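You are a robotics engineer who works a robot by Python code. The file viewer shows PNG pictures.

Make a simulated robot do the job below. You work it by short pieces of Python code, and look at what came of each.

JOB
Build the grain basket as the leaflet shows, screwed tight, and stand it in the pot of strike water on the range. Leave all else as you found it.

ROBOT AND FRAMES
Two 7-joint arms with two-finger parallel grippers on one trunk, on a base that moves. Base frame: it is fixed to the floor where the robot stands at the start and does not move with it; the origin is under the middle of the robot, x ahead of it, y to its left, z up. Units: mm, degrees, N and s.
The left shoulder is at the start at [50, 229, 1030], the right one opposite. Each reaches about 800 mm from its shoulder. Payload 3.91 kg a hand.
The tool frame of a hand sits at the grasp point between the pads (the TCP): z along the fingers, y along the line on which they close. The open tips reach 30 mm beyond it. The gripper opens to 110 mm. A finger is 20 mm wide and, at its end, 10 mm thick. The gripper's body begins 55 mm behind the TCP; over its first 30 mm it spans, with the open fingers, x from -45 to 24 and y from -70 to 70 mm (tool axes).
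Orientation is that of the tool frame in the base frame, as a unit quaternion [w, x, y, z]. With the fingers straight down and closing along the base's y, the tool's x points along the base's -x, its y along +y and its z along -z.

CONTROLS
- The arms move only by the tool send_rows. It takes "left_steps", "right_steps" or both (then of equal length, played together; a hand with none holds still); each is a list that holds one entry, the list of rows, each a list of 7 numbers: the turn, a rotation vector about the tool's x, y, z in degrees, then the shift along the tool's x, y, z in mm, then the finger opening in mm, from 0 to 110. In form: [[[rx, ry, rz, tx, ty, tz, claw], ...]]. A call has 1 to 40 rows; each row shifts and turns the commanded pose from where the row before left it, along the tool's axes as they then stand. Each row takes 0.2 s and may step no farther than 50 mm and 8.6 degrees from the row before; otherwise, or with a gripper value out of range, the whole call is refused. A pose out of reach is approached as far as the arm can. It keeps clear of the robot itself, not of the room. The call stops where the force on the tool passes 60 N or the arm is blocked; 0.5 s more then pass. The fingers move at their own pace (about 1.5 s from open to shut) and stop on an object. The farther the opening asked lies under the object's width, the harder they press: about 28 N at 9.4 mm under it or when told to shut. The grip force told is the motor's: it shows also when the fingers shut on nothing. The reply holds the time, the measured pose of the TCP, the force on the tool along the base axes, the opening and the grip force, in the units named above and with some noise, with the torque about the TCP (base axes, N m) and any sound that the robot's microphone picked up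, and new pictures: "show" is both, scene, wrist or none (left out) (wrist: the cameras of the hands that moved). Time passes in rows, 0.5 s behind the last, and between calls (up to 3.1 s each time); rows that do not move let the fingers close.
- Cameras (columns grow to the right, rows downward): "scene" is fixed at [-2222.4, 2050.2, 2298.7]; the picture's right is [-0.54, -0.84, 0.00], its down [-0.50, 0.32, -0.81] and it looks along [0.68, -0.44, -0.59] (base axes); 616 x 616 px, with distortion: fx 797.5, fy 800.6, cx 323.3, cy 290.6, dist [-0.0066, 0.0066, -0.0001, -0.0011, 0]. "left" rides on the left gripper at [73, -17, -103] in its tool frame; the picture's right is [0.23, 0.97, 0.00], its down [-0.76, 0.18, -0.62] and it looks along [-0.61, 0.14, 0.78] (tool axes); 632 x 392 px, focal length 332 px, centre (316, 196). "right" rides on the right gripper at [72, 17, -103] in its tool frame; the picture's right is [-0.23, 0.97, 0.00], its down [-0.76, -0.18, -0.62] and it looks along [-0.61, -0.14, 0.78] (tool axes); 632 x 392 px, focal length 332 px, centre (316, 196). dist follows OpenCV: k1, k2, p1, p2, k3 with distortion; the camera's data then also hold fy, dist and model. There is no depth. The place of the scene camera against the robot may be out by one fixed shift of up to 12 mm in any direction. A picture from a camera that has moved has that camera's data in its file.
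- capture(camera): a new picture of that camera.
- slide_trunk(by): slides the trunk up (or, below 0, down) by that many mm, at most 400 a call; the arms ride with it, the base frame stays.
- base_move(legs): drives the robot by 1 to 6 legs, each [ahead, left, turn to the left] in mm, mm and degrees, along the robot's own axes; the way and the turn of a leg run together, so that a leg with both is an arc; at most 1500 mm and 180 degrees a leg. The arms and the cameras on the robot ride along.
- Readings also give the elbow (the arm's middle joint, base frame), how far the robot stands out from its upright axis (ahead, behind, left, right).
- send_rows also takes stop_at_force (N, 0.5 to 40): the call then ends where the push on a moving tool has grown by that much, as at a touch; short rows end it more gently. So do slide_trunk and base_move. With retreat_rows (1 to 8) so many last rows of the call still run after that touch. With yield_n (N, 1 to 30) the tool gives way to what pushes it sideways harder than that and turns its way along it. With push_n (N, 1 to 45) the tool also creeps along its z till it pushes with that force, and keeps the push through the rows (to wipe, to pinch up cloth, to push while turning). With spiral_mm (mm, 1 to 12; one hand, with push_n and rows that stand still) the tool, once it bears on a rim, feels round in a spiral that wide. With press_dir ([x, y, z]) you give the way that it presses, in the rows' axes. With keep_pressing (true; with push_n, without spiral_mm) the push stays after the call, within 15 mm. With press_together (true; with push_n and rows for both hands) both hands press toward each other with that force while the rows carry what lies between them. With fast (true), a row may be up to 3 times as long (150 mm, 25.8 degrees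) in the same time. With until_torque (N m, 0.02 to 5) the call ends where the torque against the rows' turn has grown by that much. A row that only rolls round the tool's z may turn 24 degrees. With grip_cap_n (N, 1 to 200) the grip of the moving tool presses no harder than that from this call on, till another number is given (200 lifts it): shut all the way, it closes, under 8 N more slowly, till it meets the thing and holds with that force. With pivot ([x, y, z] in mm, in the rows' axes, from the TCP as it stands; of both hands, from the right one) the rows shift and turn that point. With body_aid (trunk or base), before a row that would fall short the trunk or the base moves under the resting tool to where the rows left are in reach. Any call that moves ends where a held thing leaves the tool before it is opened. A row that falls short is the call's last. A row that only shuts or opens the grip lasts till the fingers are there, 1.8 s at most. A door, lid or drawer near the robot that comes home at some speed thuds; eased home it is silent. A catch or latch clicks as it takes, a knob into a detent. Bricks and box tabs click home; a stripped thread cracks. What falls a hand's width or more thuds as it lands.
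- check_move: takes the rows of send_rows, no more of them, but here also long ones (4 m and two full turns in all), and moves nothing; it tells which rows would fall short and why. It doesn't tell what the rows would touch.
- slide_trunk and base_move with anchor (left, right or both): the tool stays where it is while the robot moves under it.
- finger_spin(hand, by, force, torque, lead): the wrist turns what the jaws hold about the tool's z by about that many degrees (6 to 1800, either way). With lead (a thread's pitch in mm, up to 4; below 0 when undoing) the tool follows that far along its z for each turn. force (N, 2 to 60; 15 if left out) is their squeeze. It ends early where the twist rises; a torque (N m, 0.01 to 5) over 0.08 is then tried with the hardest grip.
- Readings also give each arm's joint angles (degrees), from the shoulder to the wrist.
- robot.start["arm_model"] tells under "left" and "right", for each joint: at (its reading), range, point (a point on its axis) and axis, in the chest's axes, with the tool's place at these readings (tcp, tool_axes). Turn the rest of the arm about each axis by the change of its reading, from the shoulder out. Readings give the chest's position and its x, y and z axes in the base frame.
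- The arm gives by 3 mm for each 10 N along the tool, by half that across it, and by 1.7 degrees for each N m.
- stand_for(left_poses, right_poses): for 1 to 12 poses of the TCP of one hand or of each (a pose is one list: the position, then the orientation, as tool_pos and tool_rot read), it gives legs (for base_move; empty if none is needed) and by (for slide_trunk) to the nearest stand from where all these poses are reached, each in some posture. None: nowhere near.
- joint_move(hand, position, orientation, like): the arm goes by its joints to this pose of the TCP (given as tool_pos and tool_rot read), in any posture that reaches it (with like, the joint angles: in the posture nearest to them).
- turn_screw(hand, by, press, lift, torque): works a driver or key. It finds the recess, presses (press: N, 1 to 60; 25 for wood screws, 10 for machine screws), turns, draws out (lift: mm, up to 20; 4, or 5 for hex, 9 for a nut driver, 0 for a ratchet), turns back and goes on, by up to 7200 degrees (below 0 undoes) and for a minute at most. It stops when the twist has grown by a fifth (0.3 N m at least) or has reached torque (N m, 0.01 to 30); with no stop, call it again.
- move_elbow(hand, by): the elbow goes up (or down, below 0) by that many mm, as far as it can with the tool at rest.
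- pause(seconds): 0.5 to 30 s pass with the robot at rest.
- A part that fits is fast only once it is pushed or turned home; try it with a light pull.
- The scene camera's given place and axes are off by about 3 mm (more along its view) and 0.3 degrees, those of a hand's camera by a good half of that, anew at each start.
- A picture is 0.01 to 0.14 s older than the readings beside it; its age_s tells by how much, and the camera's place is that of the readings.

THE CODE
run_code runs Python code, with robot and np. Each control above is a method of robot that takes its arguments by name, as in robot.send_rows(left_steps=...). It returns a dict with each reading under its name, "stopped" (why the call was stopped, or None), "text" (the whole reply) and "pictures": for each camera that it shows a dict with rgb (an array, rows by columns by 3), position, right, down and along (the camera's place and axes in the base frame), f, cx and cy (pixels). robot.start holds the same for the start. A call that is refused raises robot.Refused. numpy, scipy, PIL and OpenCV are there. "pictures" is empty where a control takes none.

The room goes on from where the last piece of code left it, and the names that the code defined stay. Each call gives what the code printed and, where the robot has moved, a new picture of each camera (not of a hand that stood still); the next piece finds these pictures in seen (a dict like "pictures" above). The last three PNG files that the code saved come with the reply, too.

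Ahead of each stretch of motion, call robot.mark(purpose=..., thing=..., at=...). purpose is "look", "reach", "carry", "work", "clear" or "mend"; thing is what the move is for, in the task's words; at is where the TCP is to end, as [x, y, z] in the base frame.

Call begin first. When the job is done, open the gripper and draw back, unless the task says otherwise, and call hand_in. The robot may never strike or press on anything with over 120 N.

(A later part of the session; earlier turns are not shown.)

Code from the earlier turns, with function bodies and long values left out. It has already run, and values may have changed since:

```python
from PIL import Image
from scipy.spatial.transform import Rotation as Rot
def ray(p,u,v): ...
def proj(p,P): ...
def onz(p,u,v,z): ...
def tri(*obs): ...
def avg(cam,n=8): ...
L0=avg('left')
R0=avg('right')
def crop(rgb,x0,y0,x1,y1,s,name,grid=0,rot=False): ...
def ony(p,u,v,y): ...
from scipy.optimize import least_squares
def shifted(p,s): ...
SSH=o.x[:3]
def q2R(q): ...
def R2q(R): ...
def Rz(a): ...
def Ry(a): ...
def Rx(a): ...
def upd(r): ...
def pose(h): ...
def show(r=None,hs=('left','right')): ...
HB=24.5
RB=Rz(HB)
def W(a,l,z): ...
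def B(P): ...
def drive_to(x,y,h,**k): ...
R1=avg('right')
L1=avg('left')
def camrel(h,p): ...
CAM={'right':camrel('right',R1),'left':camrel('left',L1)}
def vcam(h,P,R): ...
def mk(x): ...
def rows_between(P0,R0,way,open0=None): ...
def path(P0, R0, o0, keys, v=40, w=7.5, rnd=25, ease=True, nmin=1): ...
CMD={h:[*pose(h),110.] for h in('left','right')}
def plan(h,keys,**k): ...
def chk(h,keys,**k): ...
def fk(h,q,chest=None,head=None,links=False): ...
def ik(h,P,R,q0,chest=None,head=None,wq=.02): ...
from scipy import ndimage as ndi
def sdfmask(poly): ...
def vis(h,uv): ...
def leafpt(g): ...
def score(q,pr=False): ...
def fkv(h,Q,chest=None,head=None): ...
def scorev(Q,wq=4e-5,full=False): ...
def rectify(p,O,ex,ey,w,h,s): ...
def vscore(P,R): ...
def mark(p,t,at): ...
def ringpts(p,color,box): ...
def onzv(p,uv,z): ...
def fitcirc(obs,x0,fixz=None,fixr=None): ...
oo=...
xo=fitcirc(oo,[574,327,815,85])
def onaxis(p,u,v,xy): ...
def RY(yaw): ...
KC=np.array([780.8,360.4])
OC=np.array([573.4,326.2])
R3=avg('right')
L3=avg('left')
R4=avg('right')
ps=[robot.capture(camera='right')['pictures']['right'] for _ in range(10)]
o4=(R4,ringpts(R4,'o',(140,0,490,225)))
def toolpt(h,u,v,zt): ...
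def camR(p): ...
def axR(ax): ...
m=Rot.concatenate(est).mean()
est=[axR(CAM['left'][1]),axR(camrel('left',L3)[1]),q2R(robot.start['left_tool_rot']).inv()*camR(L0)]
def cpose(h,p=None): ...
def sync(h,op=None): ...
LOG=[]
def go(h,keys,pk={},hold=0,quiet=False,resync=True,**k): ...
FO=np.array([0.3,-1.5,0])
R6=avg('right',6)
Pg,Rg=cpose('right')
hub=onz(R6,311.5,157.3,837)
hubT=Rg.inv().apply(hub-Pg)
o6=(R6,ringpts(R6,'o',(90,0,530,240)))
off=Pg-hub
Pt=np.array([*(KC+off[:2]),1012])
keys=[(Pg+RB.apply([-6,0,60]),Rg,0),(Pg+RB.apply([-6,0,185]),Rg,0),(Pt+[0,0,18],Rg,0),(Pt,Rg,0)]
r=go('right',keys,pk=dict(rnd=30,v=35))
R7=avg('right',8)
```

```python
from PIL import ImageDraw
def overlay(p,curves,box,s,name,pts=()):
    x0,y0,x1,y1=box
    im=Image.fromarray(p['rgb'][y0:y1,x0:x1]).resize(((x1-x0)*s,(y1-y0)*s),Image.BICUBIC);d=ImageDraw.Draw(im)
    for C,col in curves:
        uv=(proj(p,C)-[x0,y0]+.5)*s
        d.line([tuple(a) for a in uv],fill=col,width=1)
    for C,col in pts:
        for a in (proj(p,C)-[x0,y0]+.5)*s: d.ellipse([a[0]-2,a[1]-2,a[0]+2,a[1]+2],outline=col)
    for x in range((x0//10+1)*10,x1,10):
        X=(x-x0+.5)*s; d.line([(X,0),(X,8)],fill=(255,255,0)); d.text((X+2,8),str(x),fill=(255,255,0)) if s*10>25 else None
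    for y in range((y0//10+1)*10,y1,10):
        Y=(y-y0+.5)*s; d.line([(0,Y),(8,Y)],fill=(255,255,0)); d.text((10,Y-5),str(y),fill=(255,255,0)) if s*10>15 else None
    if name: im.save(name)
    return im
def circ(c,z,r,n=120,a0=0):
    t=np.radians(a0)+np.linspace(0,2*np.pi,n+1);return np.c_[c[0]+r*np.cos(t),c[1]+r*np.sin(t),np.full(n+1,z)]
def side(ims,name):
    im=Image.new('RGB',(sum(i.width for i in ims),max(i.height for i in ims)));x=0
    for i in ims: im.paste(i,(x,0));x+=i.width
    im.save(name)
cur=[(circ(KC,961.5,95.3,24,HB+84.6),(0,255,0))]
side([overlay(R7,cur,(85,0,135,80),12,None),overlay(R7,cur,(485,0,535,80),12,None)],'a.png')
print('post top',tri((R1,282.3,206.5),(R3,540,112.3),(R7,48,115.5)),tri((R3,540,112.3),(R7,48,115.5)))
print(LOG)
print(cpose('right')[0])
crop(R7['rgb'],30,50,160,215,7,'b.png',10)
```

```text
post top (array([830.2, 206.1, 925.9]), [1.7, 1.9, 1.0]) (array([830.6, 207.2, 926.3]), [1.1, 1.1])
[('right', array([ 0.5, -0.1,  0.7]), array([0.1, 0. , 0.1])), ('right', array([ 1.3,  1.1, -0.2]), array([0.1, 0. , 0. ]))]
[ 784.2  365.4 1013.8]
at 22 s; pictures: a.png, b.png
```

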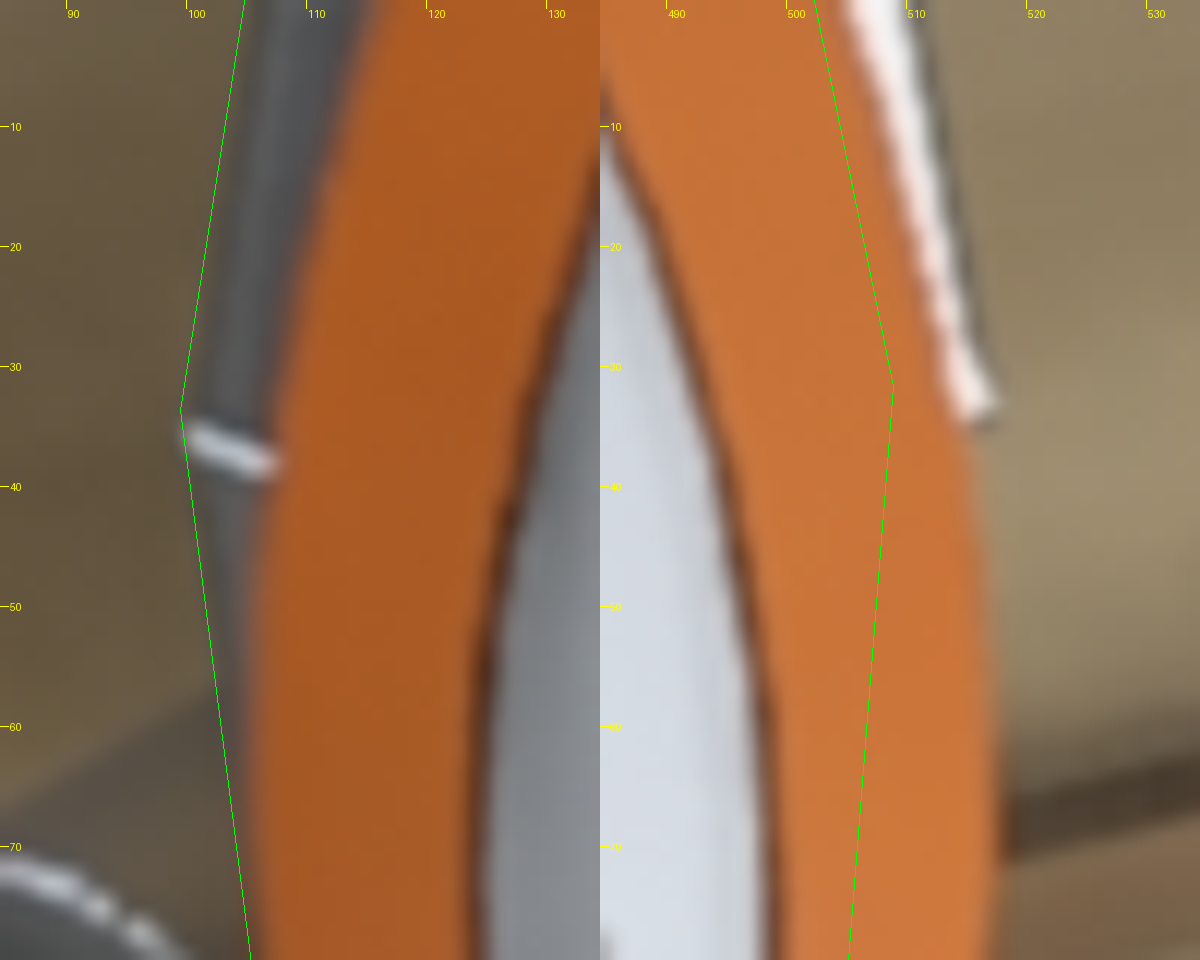

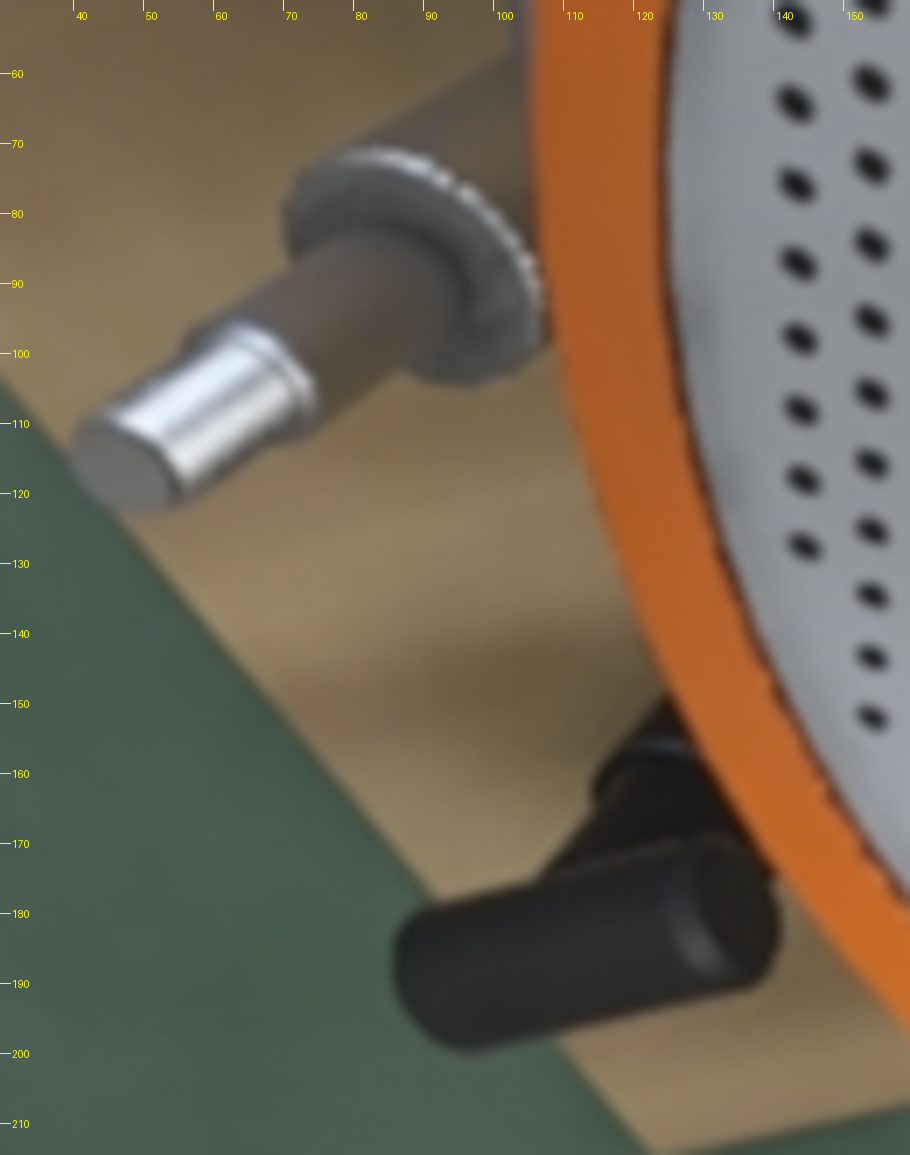

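```python
def edge_pts(p,c,z,r0,r1,fn,angs,n=60):
    # radial sub-pixel edge search on plane z; fn maps rgb->scalar that falls at the edge
    im=fn(p['rgb'].astype(float));out=[]
    rr=np.linspace(r0,r1,n)
    for a in np.radians(angs):
        P=np.c_[c[0]+rr*np.cos(a),c[1]+rr*np.sin(a),np.full(n,z)];uv=proj(p,P)
        if uv.min()<1 or uv[:,0].max()>630 or uv[:,1].max()>390: continue
        v=ndi.map_coordinates(im,[uv[:,1],uv[:,0]],order=1);g_=-np.gradient(ndi.gaussian_filter1d(v,2));i=np.argmax(g_[3:-3])+3
        if v[:i].max()-v[i:].min()<.08: continue
        w=np.clip(g_[max(i-5,0):i+6],0,None)**2;k=(w*np.arange(max(i-5,0),max(i-5,0)+len(w))).sum()/w.sum()
        out.append([np.interp(k,np.arange(n),uv[:,0]),np.interp(k,np.arange(n),uv[:,1])])
    return np.array(out)
fo=lambda im:(im[...,0]-im[...,1])/(im.sum(-1)+1)
def cfit(p,uv,z):
    Q=onzv(p,uv,z)[:,:2];f=lambda x:np.linalg.norm(Q-x[:2],axis=1)-x[2]
    o=least_squares(f,[*Q.mean(0),90],loss='cauchy',f_scale=.3,x_scale=1) if False else least_squares(f,least_squares(f,[*Q.mean(0),90]).x,loss='cauchy',f_scale=.3)
    return o.x,float(np.median(abs(o.fun)))
Pn,Rn=cpose('right',R7);hubn=Pn+Rn.apply(hubT);print('hub now',hubn)
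e4=edge_pts(R4,OC,815,86,96,fo,np.arange(0,360,2));e6=edge_pts(R6,OC,815,86,96,fo,np.arange(0,360,2));e1=edge_pts(R1,OC,815,86,96,fo,np.arange(0,360,2))
for z in(813,815,817): print(z,cfit(R4,e4,z),cfit(R6,e6,z),cfit(R1,e1,z))
zr=hubn[2]-22
e7=edge_pts(R7,hubn,zr,86,96,fo,np.arange(0,360,2));print('disc',zr,cfit(R7,e7,zr))
for z in(959,961.5,964):
    a=onz(R7,99.8,35.7,z);b=onz(R7,517.5,33,z)
    print(z,B(a)-B([*KC,0]),B(b)-B([*KC,0]),np.linalg.norm(a-b))
print(tri((R7,103.5,37),(R1,329.5,207)),tri((R7,515,33.5),(R1,468.2,189.5)),tri((R7,515,33.5),(L1,41.5,190)))
for u,v in((598.5,160.7),(580,171.5),(596,153.5),(579.5,163),(570.5,181.5),(625,151)): print(B(onz(R3,u,v,961.5))-B([*KC,0]))
```

```text
hub now [782.7 363.9 999.7]
813 (array([574.4, 326.3,  91.4]), 0.08268402032451405) (array([573.5, 325.7,  90.9]), 0.055933548247267595) (array([573. , 325.2,  91.3]), 0.18037785143485507)
815 (array([573.6, 326.1,  90.5]), 0.08174473071139943) (array([572.5, 325.5,  89.6]), 0.055173215694054534) (array([572.7, 324.7,  90.9]), 0.17952052791319772)
817 (array([572.8, 326. ,  89.5]), 0.08080616434309462) (array([571.5, 325.3,  88.3]), 0.05441146083092008) (array([572.4, 324.2,  90.5]), 0.17866353157700132)
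disc 977.6763771663192 (array([784.4, 364.3,  89.9]), 0.12787844731819575)
959 [-54.3 -79.7 959. ] [-13.7  98.9 959. ] 183.08541216834928
961.5 [-54.5 -78.1 961.5] [-14.5  97.6 961.5] 180.19032342438427
964 [-54.7 -76.5 964. ] [-15.3  96.4 964. ] 177.2952346804192
(array([767.5, 268.2, 973.9]), [8.8, 8.8]) (array([727.8, 441.3, 960.2]), [1.5, 1.5]) (array([728.7, 443.3, 963.5]), [2.3, 2.3])
[ -6.3 -92.5 961.5]
[ 18.  -91.8 961.5]
[ -16.  -103.5  961.5]
[   4.2 -103.8  961.5]
[ 39.9 -84.8 961.5]
[-28.8 -86.1 961.5]
at 22 s; pictures: none, as the robot has not moved
```

```python
Pn,Rn=cpose('right')
r=go('right',[(Pn+[-2.9,-1.9,-7],Rg,0)],pk=dict(v=6),stop_at_force=3)
R8=avg('right',8)
Pn,Rn=cpose('right',R8);zr=Pn[2]-37.1
e8=edge_pts(R8,Pn,zr,86,96,fo,np.arange(0,360,2));dc=cfit(R8,e8,zr);print(zr,dc)
cur=[(circ(dc[0],963.5,96,24,HB+84.8),(0,255,0))]
side([overlay(R8,cur,(80,0,130,100),11,None),overlay(R8,cur,(490,0,540,100),11,None)],'a.png')
```

```text
stopped None t 22.9 base [219.1, 120.4, 44.5] chest [220.0, 119.0, 1157.9]
right [ 780.6  361.7 1007.8] x [-0.911, -0.413, 0.007] z [-0.008, 0.0, -1.0] F [-0.3, -0.5, -1.8] T [0.01, -0.02, -0.01] open 29.6 gf 28.1 J [95.6, 33.8, -92.1, 70.2, -85.6, 92.5, -123.4]
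  > right joints allow a turn about the tool's z of: [290.0, -40.0]
  > stops so far: 1
  P [ 780.7  362.1 1006.6] B [ 324.9 -312.2 1006.6] err [-0.7 -1.5 -0.2] [-0.05, -0.11, -0.15]
969.5347881022582 (array([781.5, 360.9,  90.5]), 0.2912792125301493)
at 23 s; pictures: scene, right, a.png
```

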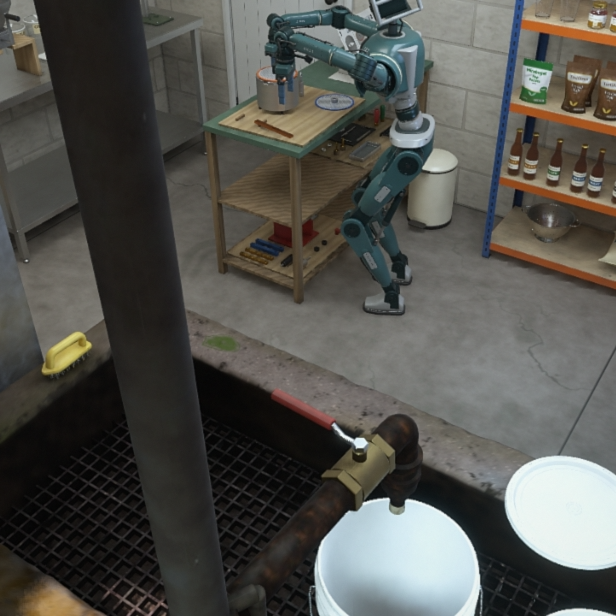

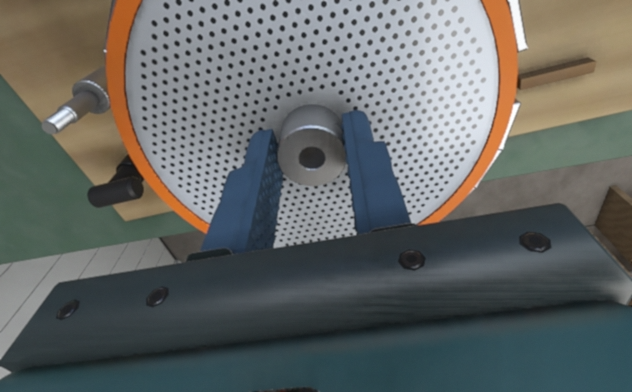

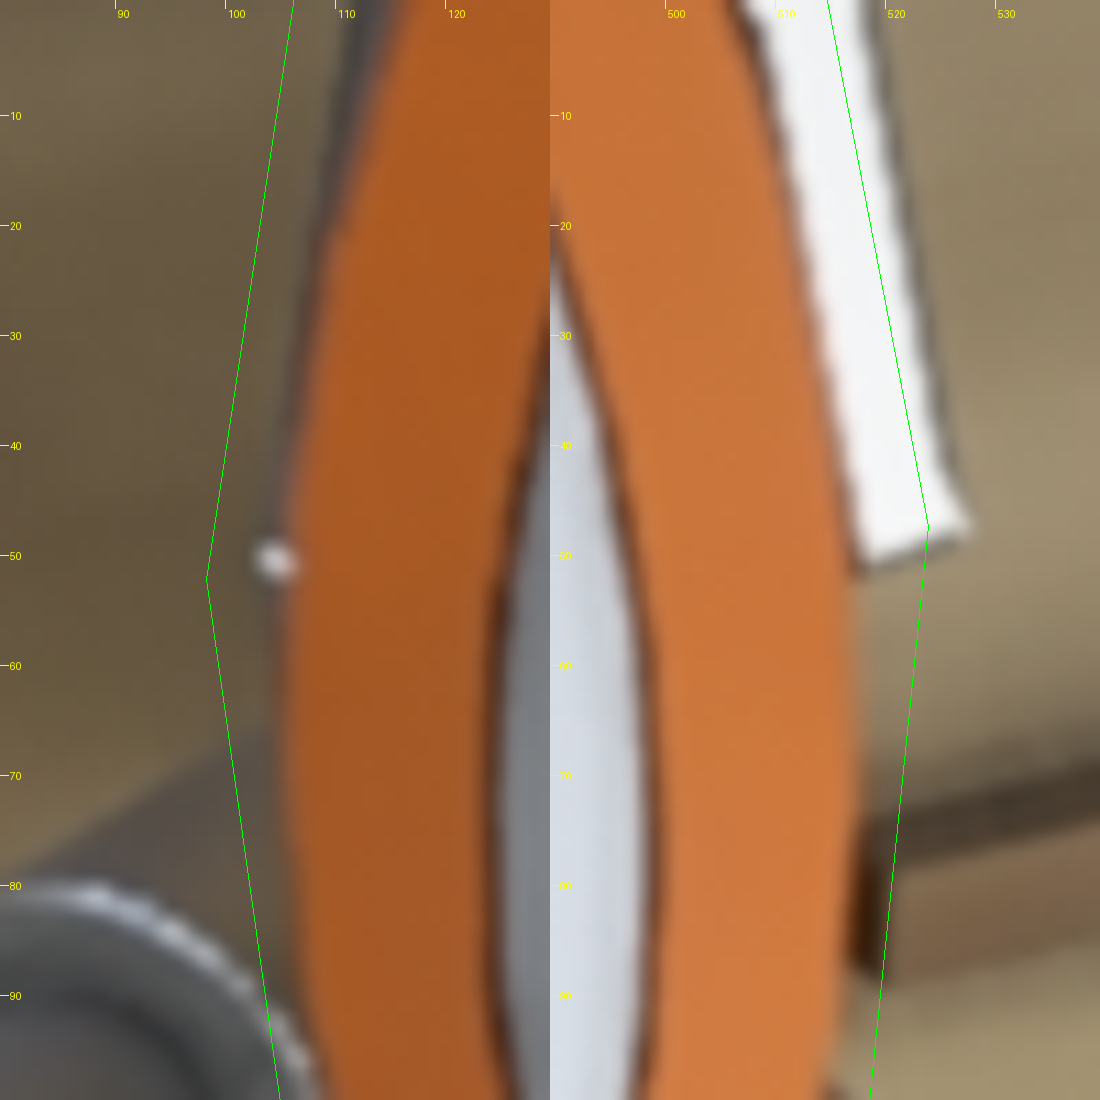

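```python
crop(R8['rgb'],455,90,535,200,10,'a.png',10)
def polyfit_(p,obs,z=None):
    def f(x):
        zz=x[4] if z is None else z
        P=np.array([[x[0]+x[2]*np.cos(np.radians(HB+a+x[3])),x[1]+x[2]*np.sin(np.radians(HB+a+x[3])),zz] for a,_ in obs])
        return np.r_[(proj(p,P)-np.array([o for _,o in obs])).ravel(),(x[4]-963.5)*.01]
    o=least_squares(f,[*KC,96,0,963.5]);return o.x,o.fun
obs=[(-125.2,(102.8,50)),(99.8,(527.8,47)),(84.8,(521,102.5)),(69.8,(504,149))]
print(polyfit_(R8,obs,963.5));print(polyfit_(R8,obs))
print(tri((R7,517.5,33),(R8,527.8,47)),tri((R7,99.8,35.7),(R8,102.8,50)))
```

```text
(array([780.4, 362.5,  95.6,  -0.2, 963.5]), array([ 0.1,  0.1,  0.1, -0.4,  0.6, -0.2, -0.9,  0.7,  0. ]))
(array([780.4, 362.5,  95.6,  -0.2, 963.5]), array([ 0.1,  0.1,  0.1, -0.4,  0.6, -0.2, -0.9,  0.7,  0. ]))
(array([727.3, 444.1, 959.9]), [0.1, 0.1]) (array([766.6, 262.1, 952.3]), [0.3, 0.3])
at 23 s; pictures: a.png
```

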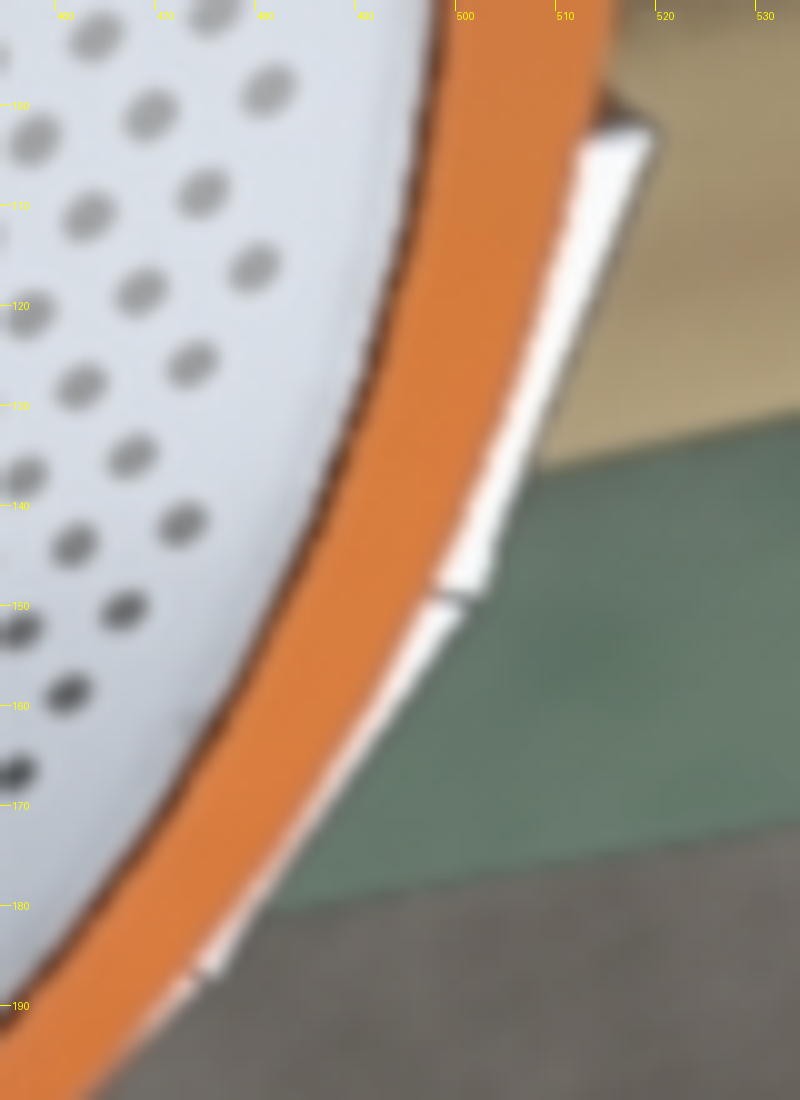

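```python
Pn,Rn=cpose('right');Ptg=Pn+[-0.5,1.8,0]
r=go('right',[(Ptg+[0,0,-1.5],Rg,0)],pk=dict(v=6))
Pn,Rn=cpose('right');e=(Ptg-Pn)[:2];print(e)
if np.linalg.norm(e)<0.9:
    r=go('right',[(Ptg+[0,0,-3],Rg,0),(Ptg+[0,0,-22],Rg,0)],pk=dict(v=3,rnd=1),stop_at_force=2.5)
R9=avg('right',4)
```

```text
stopped None t 23.5 base [219.1, 120.4, 44.5] chest [220.1, 119.0, 1157.9]
right [ 780.3  362.3 1005.3] x [-0.908, -0.42, 0.009] z [-0.01, -0.0, -1.0] F [0.2, 0.3, -1.5] T [0.02, -0.02, 0.01] open 29.6 gf 28.2 J [95.4, 33.5, -92.2, 70.4, -85.6, 92.4, -123.5]
  > right joints allow a turn about the tool's z of: [290.0, -40.0]
  > stops so far: 1
  P [ 778.5  364.1 1005.6] B [ 323.7 -309.4 1005.6] err [-1.7  0.2  0.5] [-0.06, -0.01, 0.33]
[ 1.7 -0.2]
at 23 s; pictures: scene
```

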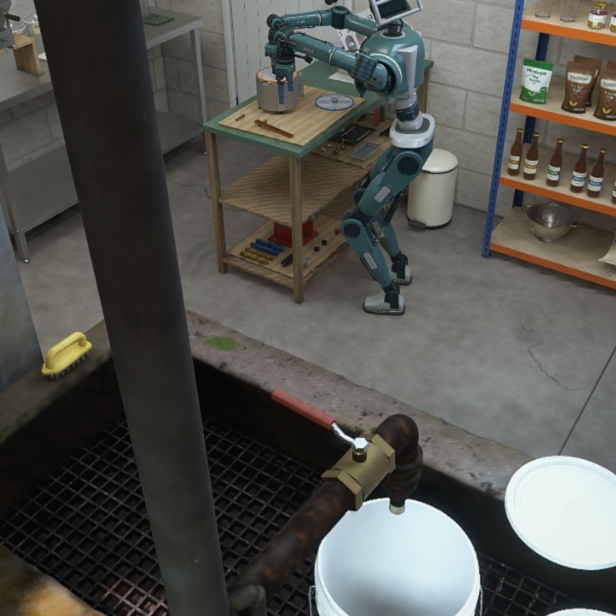

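```python
R9=avg('right',8)
Pn,Rn=cpose('right',R9);zr=Pn[2]-37.1
e9=edge_pts(R9,Pn,zr,86,96,fo,np.r_[np.arange(-130,-30,2),np.arange(30,130,2)]+HB);dc=cfit(R9,e9,zr);print(zr,dc)
cur=[(circ(dc[0],zr-5,95.6,24,HB+84.6),(0,255,0))]
side([overlay(R9,cur,(80,0,130,160),7,None),overlay(R9,cur,(470,0,540,160),7,None)],'a.png')
```

```text
968.5160249625388 (array([778.8, 362.6,  90.2]), 0.1462315167289887)
at 23 s; pictures: a.png
```

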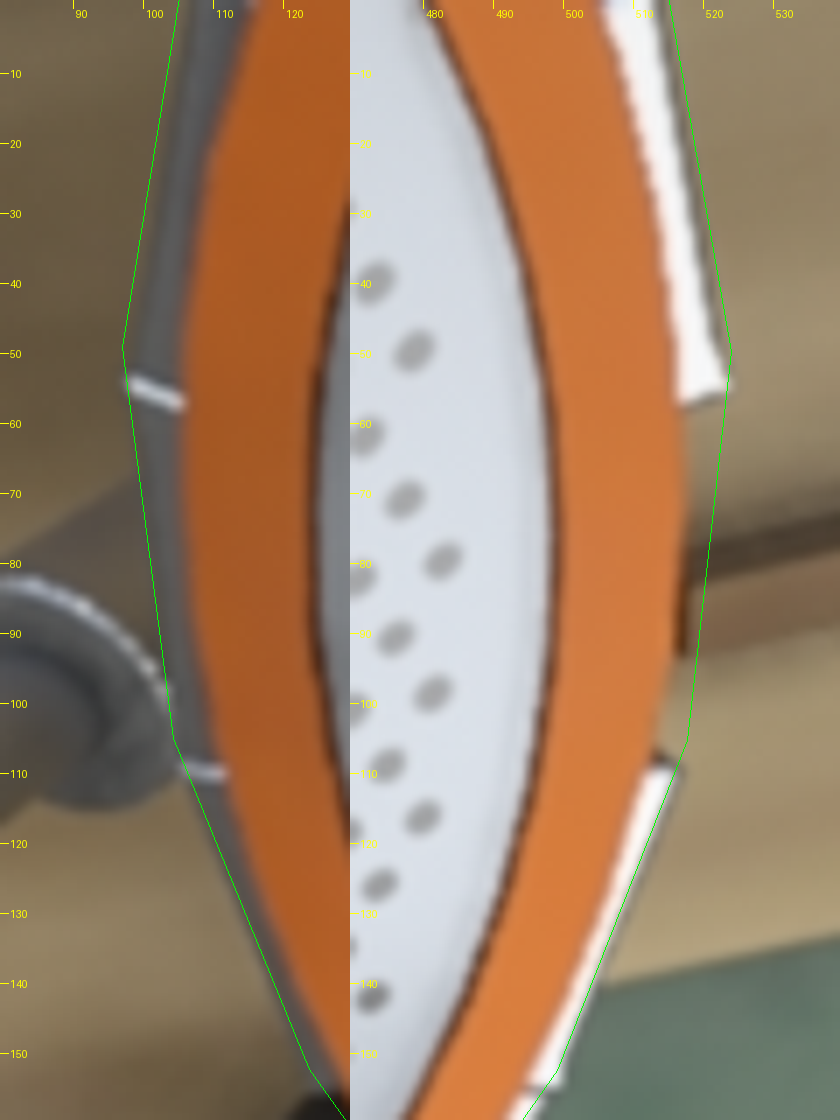

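```python
def step(h,d,op=None,v=6,rot=None,**k):
    P,R,o=CMD[h]
    return go(h,[(P+np.array(d,float),R if rot is None else rot,o if op is None else op)],pk=dict(v=v),resync=False,**k)
obs=[(-125.2,(97.5,54)),(-110.2,(105.3,109)),(99.8,(524,54.7)),(84.8,(517,109)),(69.8,(500,154.5))]
for z in(zr-5,zr-7):
    x,f=polyfit_(R9,obs,z);print(x,f,RB.inv().apply([*(x[:2]-dc[0][:2]),0]))
r=step('right',RB.apply([2.2,0,0]))
R10=avg('right',8)
Pn,Rn=cpose('right',R10);zr=Pn[2]-37.1
e9=edge_pts(R10,Pn,zr,86,96,fo,np.r_[np.arange(-130,-30,2),np.arange(30,130,2)]+HB);dc=cfit(R10,e9,zr);print(zr,dc)
cur=[(circ(dc[0],zr-5,95.6,24,HB+84.6),(0,255,0))]
side([overlay(R10,cur,(80,0,130,160),7,None),overlay(R10,cur,(470,0,540,160),7,None)],'a.png')
```

```text
[780.6 363.1  96.1  -0.1 963.5] [ 0.4 -0.1 -0.2  0.1 -0.1 -0.9  0.6 -0.1 -0.9  1.2  0. ] [ 1.9 -0.3  0. ]
[781.7 363.3  97.4  -0.1 963.5] [ 0.4 -0.1 -0.2  0.1 -0.1 -0.9  0.6 -0.1 -0.9  1.2  0. ] [ 2.9 -0.5  0. ]
stopped None t 24.5 base [219.1, 120.4, 44.5] chest [220.0, 119.0, 1157.9]
right [ 783.4  363.2 1006. ] x [-0.907, -0.422, 0.009] z [-0.01, -0.0, -1.0] F [-0.1, -0.2, -1.5] T [0.04, 0.03, -0.02] open 29.6 gf 27.6 J [95.4, 33.2, -92.1, 69.5, -85.6, 92.4, -124.1]
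  > right joints allow a turn about the tool's z of: [300.0, -40.0]
  > stops so far: 1
  P [ 782.1  364.3 1005.5] B [ 327.1 -310.7 1005.5] err [-0.1 -0.5  0.4] [-0.1, -0.1, 0.43]
968.4158558991257 (array([783.1, 363.2,  90.5]), 0.14989968102682383)
at 25 s; pictures: scene, a.png
```

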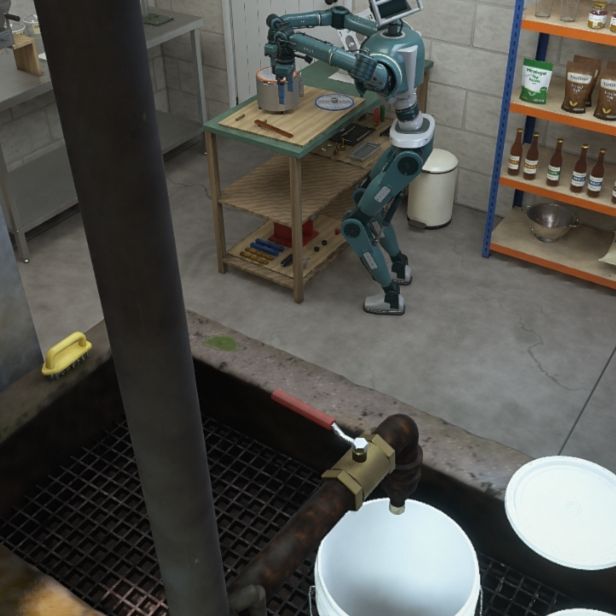

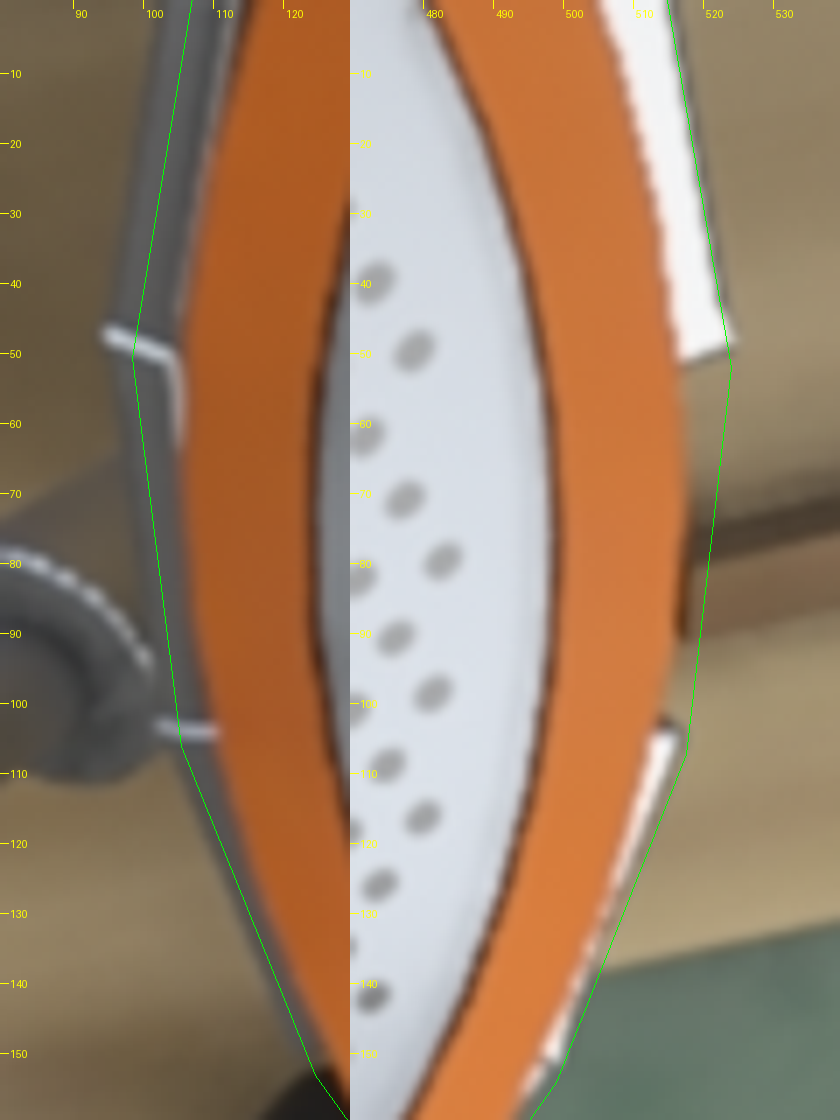

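```python
P,R,o=CMD['right'];d=RB.apply([-.4,-.5,0])
r=go('right',[(P+d+[0,0,-1],R,0),(P+d+[0,0,-22],R,0)],pk=dict(v=3.5,rnd=1),resync=False,stop_at_force=2.5)
R11=avg('right',4)
```

```text
stopped None t 26.5 base [219.1, 120.4, 44.5] chest [220.1, 119.0, 1157.9]
right [782.7 362.7 982.9] x [-0.907, -0.422, 0.009] z [-0.01, -0.0, -1.0] F [-0.3, 0.6, -2.0] T [0.0, 0.01, -0.01] open 29.6 gf 28.4 J [93.2, 33.6, -92.7, 70.0, -86.7, 90.2, -124.0]
  > right joints allow a turn about the tool's z of: [290.0, -40.0]
  > stops so far: 1
  P [782.1 363.8 983.4] B [ 326.9 -311.2  983.4] err [ 0.1 -0.4  0.3] [-0.05, 0.08, 0.49]
at 27 s; pictures: scene, right
```

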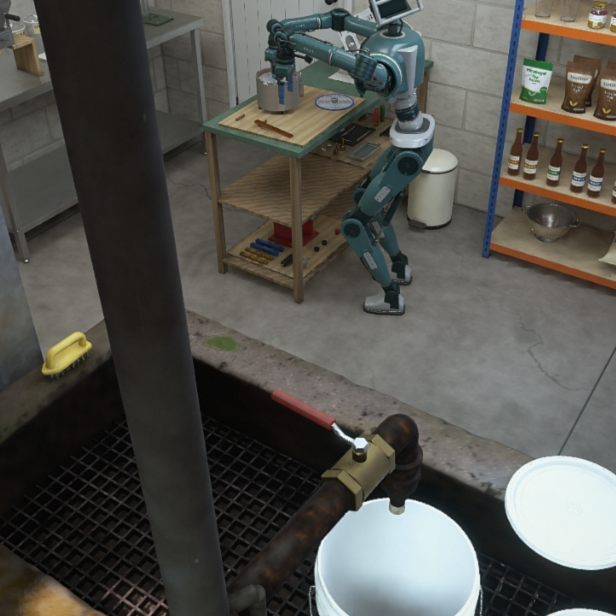

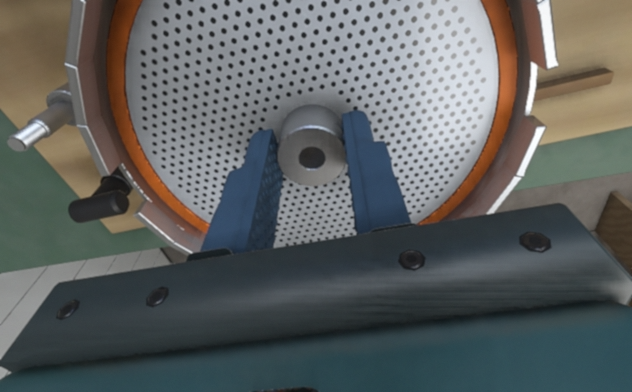

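```python
r=step('right',[0,0,-93],v=5,stop_at_force=4)
R12=avg('right',4);S2=shifted(avg('scene',8),SSH);crop(S2['rgb'],240,20,340,120,10,'a.png',10)
```

```text
stopped None t 30.9 base [219.1, 120.4, 44.5] chest [220.6, 120.2, 1156.2]
right [781.4 363.9 890.5] x [-0.907, -0.422, 0.011] z [-0.012, -0.001, -1.0] F [-0.5, 0.5, -1.8] T [0.03, 0.03, -0.01] open 29.6 gf 27.3 J [85.8, 32.5, -97.3, 68.2, -89.2, 80.0, -124.5]
  > right joints allow a turn about the tool's z of: [290.0, -40.0]
  > stops so far: 1
  P [782.1 363.3 889.4] B [ 326.6 -311.7  889.4] err [ 0.  -0.9 -0.8] [-0.24, 0.06, 0.36]
at 31 s; pictures: scene, right, a.png
```

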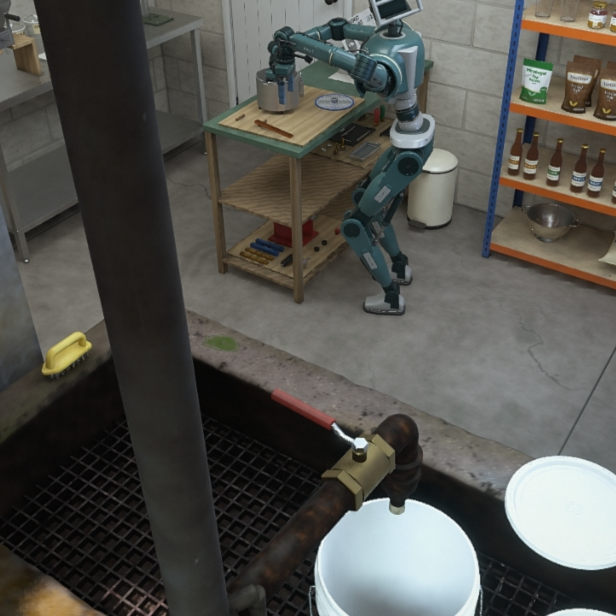

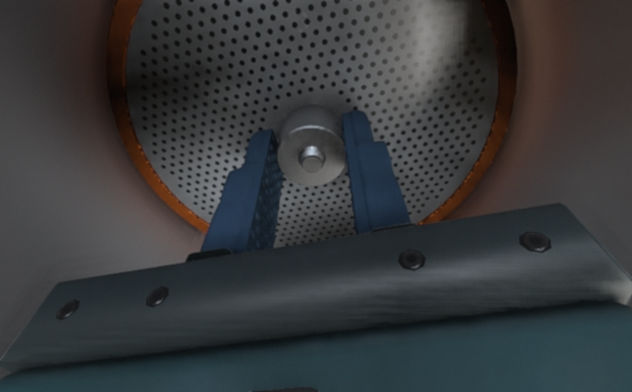

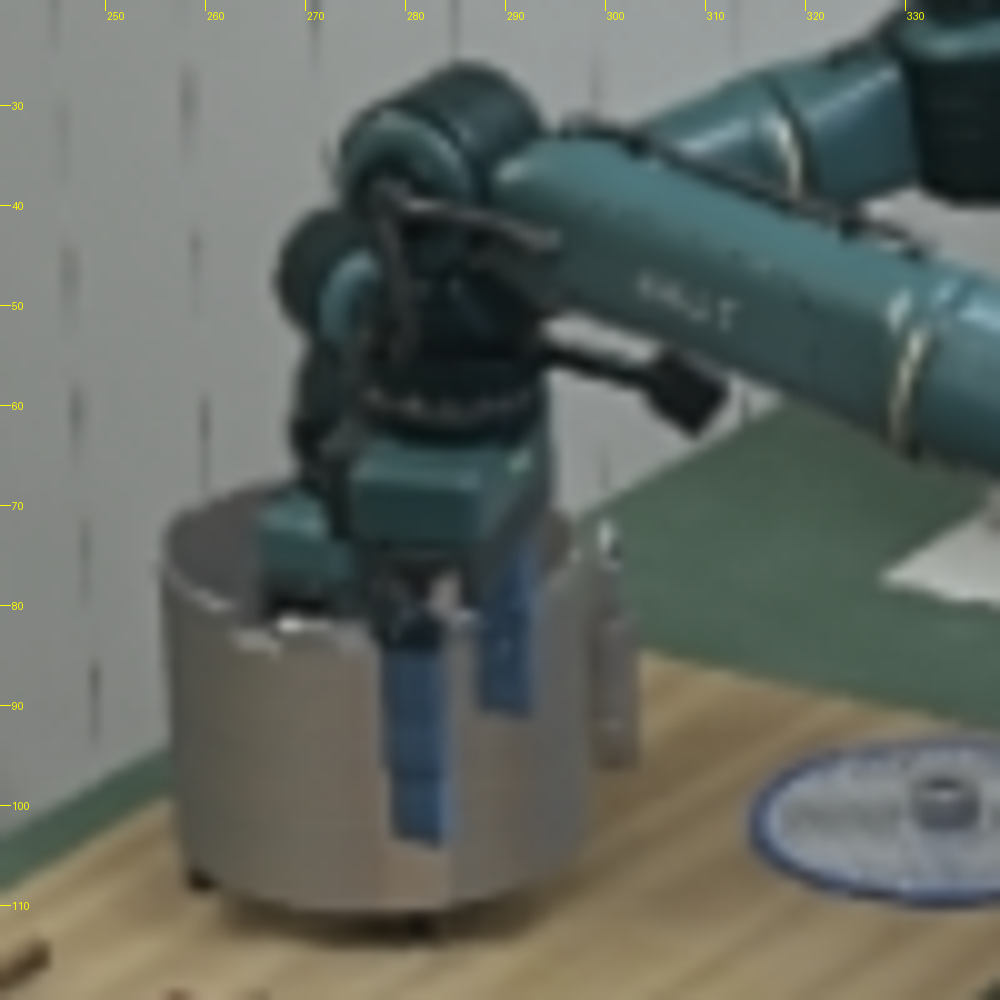

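```python
crop(R12['rgb'],270,110,360,200,10,'a.png',10)
r=step('right',[0,0,-22],v=2.5,stop_at_force=4)
R13=avg('right',4);crop(R13['rgb'],270,110,360,200,10,'b.png',10)
```

```text
stopped stopped in row 8 (right hand): the force on the tool changed by as much as was asked; the commanded pose now lies on the row's line, as far along as the tool got t 33.0 base [219.1, 120.5, 44.5] chest [220.4, 120.2, 1156.2]
right [781.7 363.9 879.5] x [-0.907, -0.422, 0.009] z [-0.01, -0.0, -1.0] F [-0.2, -0.2, -0.2] T [0.01, 0.02, -0.01] open 29.6 gf 27.7 J [84.6, 32.1, -97.5, 67.6, -89.8, 78.7, -124.7]
  > right joints allow a turn about the tool's z of: [290.0, -40.0]
  > stops so far: 1
  > stopped in row 8 (right hand): the force on the tool changed by as much as was asked; the commanded pose now lies on the row's line, as far along as the tool got
  P [780.4 363.6 877.7] B [ 325.2 -310.7  877.7] err [-1.7 -0.6  9.5] [-0.07, -0.07, 0.44]
at 33 s; pictures: scene, right, a.png, b.png
```

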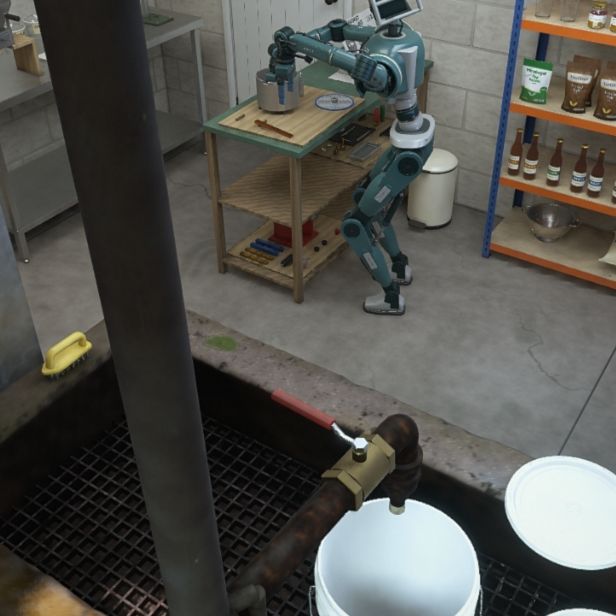

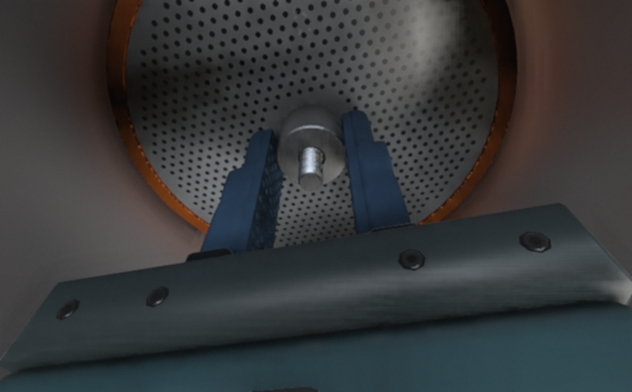

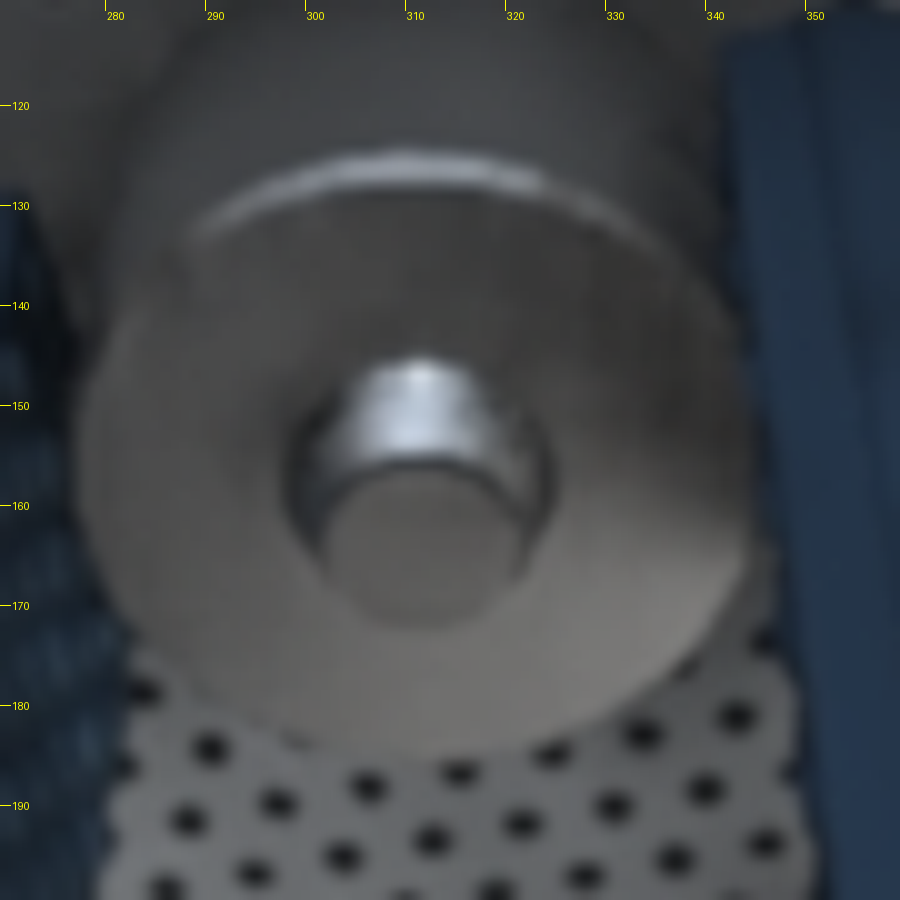

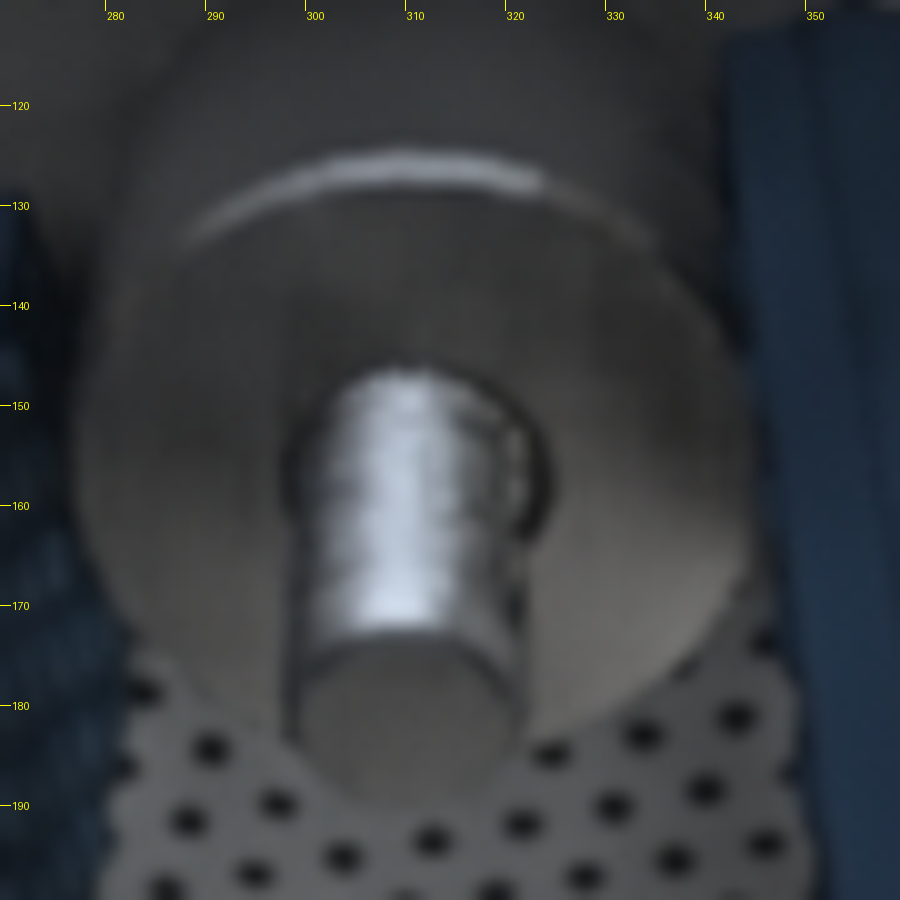

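```python
Pn,Rn=cpose('right',R13);hubn=Pn+Rn.apply([0.9,-0.9,15.7]);print(hubn,onaxis(R13,311.5,157.3,hubn[:2]),onaxis(R13,310.3,181.5,hubn[:2]))
SEAT=np.array([781.4,363.8,878.7])
CMD['right']=[np.array([781.6,363.8,878.9]),Rg,0]
mark('clear','orange screen',[781.5,363.8,1030])
r=upd(robot.send_rows(right_steps=[[[0,0,0,0,0,0,46]]]));CMD['right'][2]=46;show(r,('right',))
R14=avg('right',4);crop(R14['rgb'],270,110,360,200,10,'b.png',10)
```

```text
[779.8 362.3 862. ] (array([779.9, 362.2, 862. ]), 0.2) (array([779.9, 361.9, 879.3]), 0.4)
stopped None t 33.5 base [219.1, 120.4, 44.5] chest [220.5, 120.1, 1156.2]
right [781.7 363.9 879.4] x [-0.907, -0.422, 0.009] z [-0.01, -0.0, -1.0] F [-0.3, 0.5, -0.2] T [0.0, 0.02, -0.03] open 45.4 gf 0.1 J [84.6, 32.1, -97.5, 67.6, -89.8, 78.7, -124.7]
  > right joints allow a turn about the tool's z of: [290.0, -40.0]
  > stops so far: 1
at 34 s; pictures: scene, right, b.png
```

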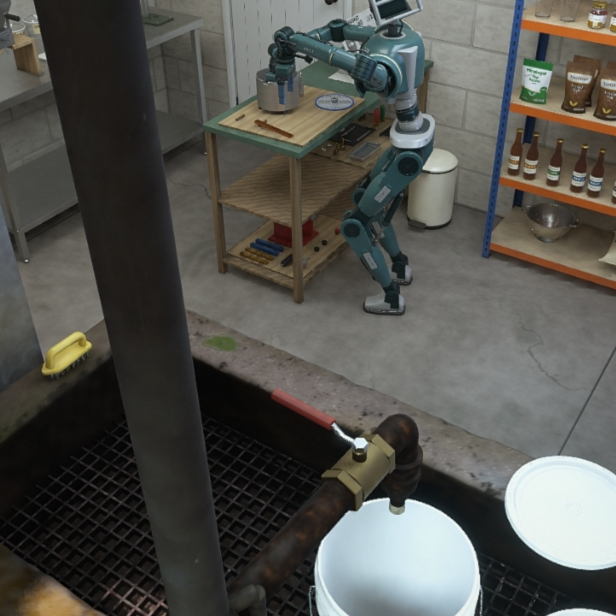

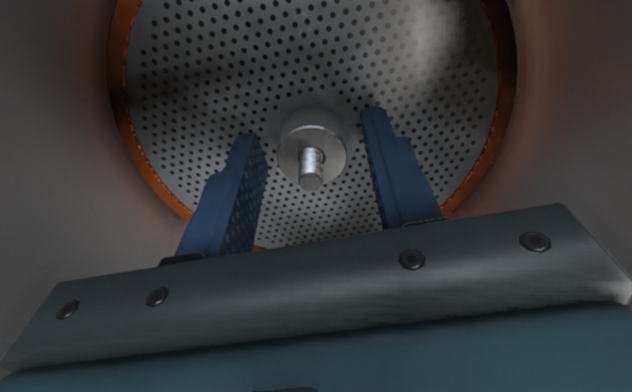

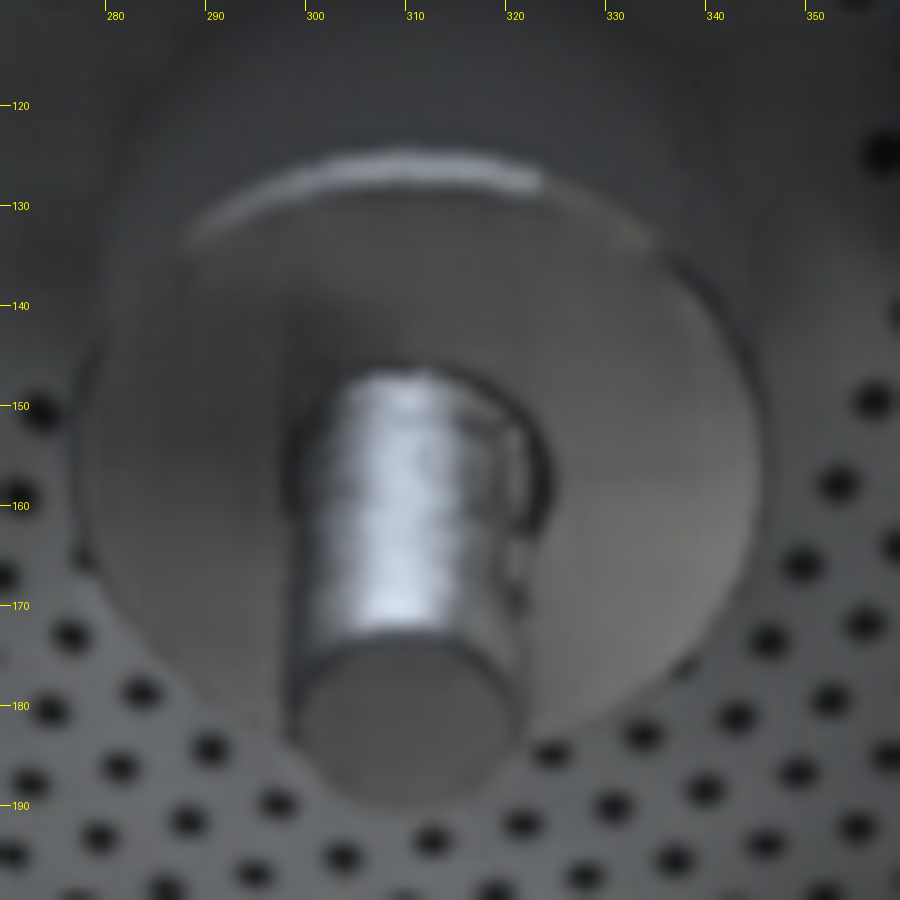

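```python
KC=np.array([781.0,362.5]);PC=np.array([829.9,206.2])
def clear_b(P,R,c=None,Ro=96):
    c=KC if c is None else c
    pts=np.array([(x,y,-60) for x in np.linspace(-45,24,15) for y in np.linspace(-72,72,25)])
    Q=P+R.apply(pts);return round(float((np.linalg.norm(Q[:,:2]-c,axis=1)-Ro).min()),1)
print([(y,clear_b(np.array([*PC,882]),RY(y))) for y in range(-130,-20,10)])
YP=-88
Rp=RY(YP);Pp=np.array([*PC,975])-Rp.apply(FO)
mark('reach','post',[*PC,882])
P0=CMD['right'][0]
keys=[(P0+[0,0,125],Rg,46),(P0*.5+Pp*.5+[0,0,85],RY(YP*.55),46),(Pp+[0,0,15],RY(YP*.92),46),(Pp,Rp,46)]
chk('right',keys,rnd=20,w=8)
r=go('right',keys,pk=dict(rnd=20,w=7.5),resync=False)
R15=avg('right',6);crop(R15['rgb'],220,20,400,200,6,'b.png',10)
```

```text
[(-130, 18.8), (-120, 30.9), (-110, 39.7), (-100, 43.6), (-90, 42.5), (-80, 36.5), (-70, 25.8), (-60, 13.9), (-50, 3.7), (-40, -3.8), (-30, -7.7)]
16 every row is in reach
stopped None t 37.5 base [219.1, 120.4, 44.5] chest [220.8, 118.7, 1158.3]
right [831.7 205.6 974.1] x [-0.449, 0.894, -0.002] z [0.002, -0.001, -1.0] F [0.5, 0.7, -0.6] T [-0.01, 0.0, 0.01] open 45.4 gf 0.0 J [94.5, 60.3, -95.2, 88.0, -87.9, 88.8, -44.5]
  > right joints allow a turn about the tool's z of: [210.0, -120.0]
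  > stops so far: 1
  P [830.4 205.8 973.8] B [ 305.4 -475.   973.8] err [-1.  -0.8 -1.2] [-0.09, 0.03, 0.08]
at 38 s; pictures: scene, right, b.png
```

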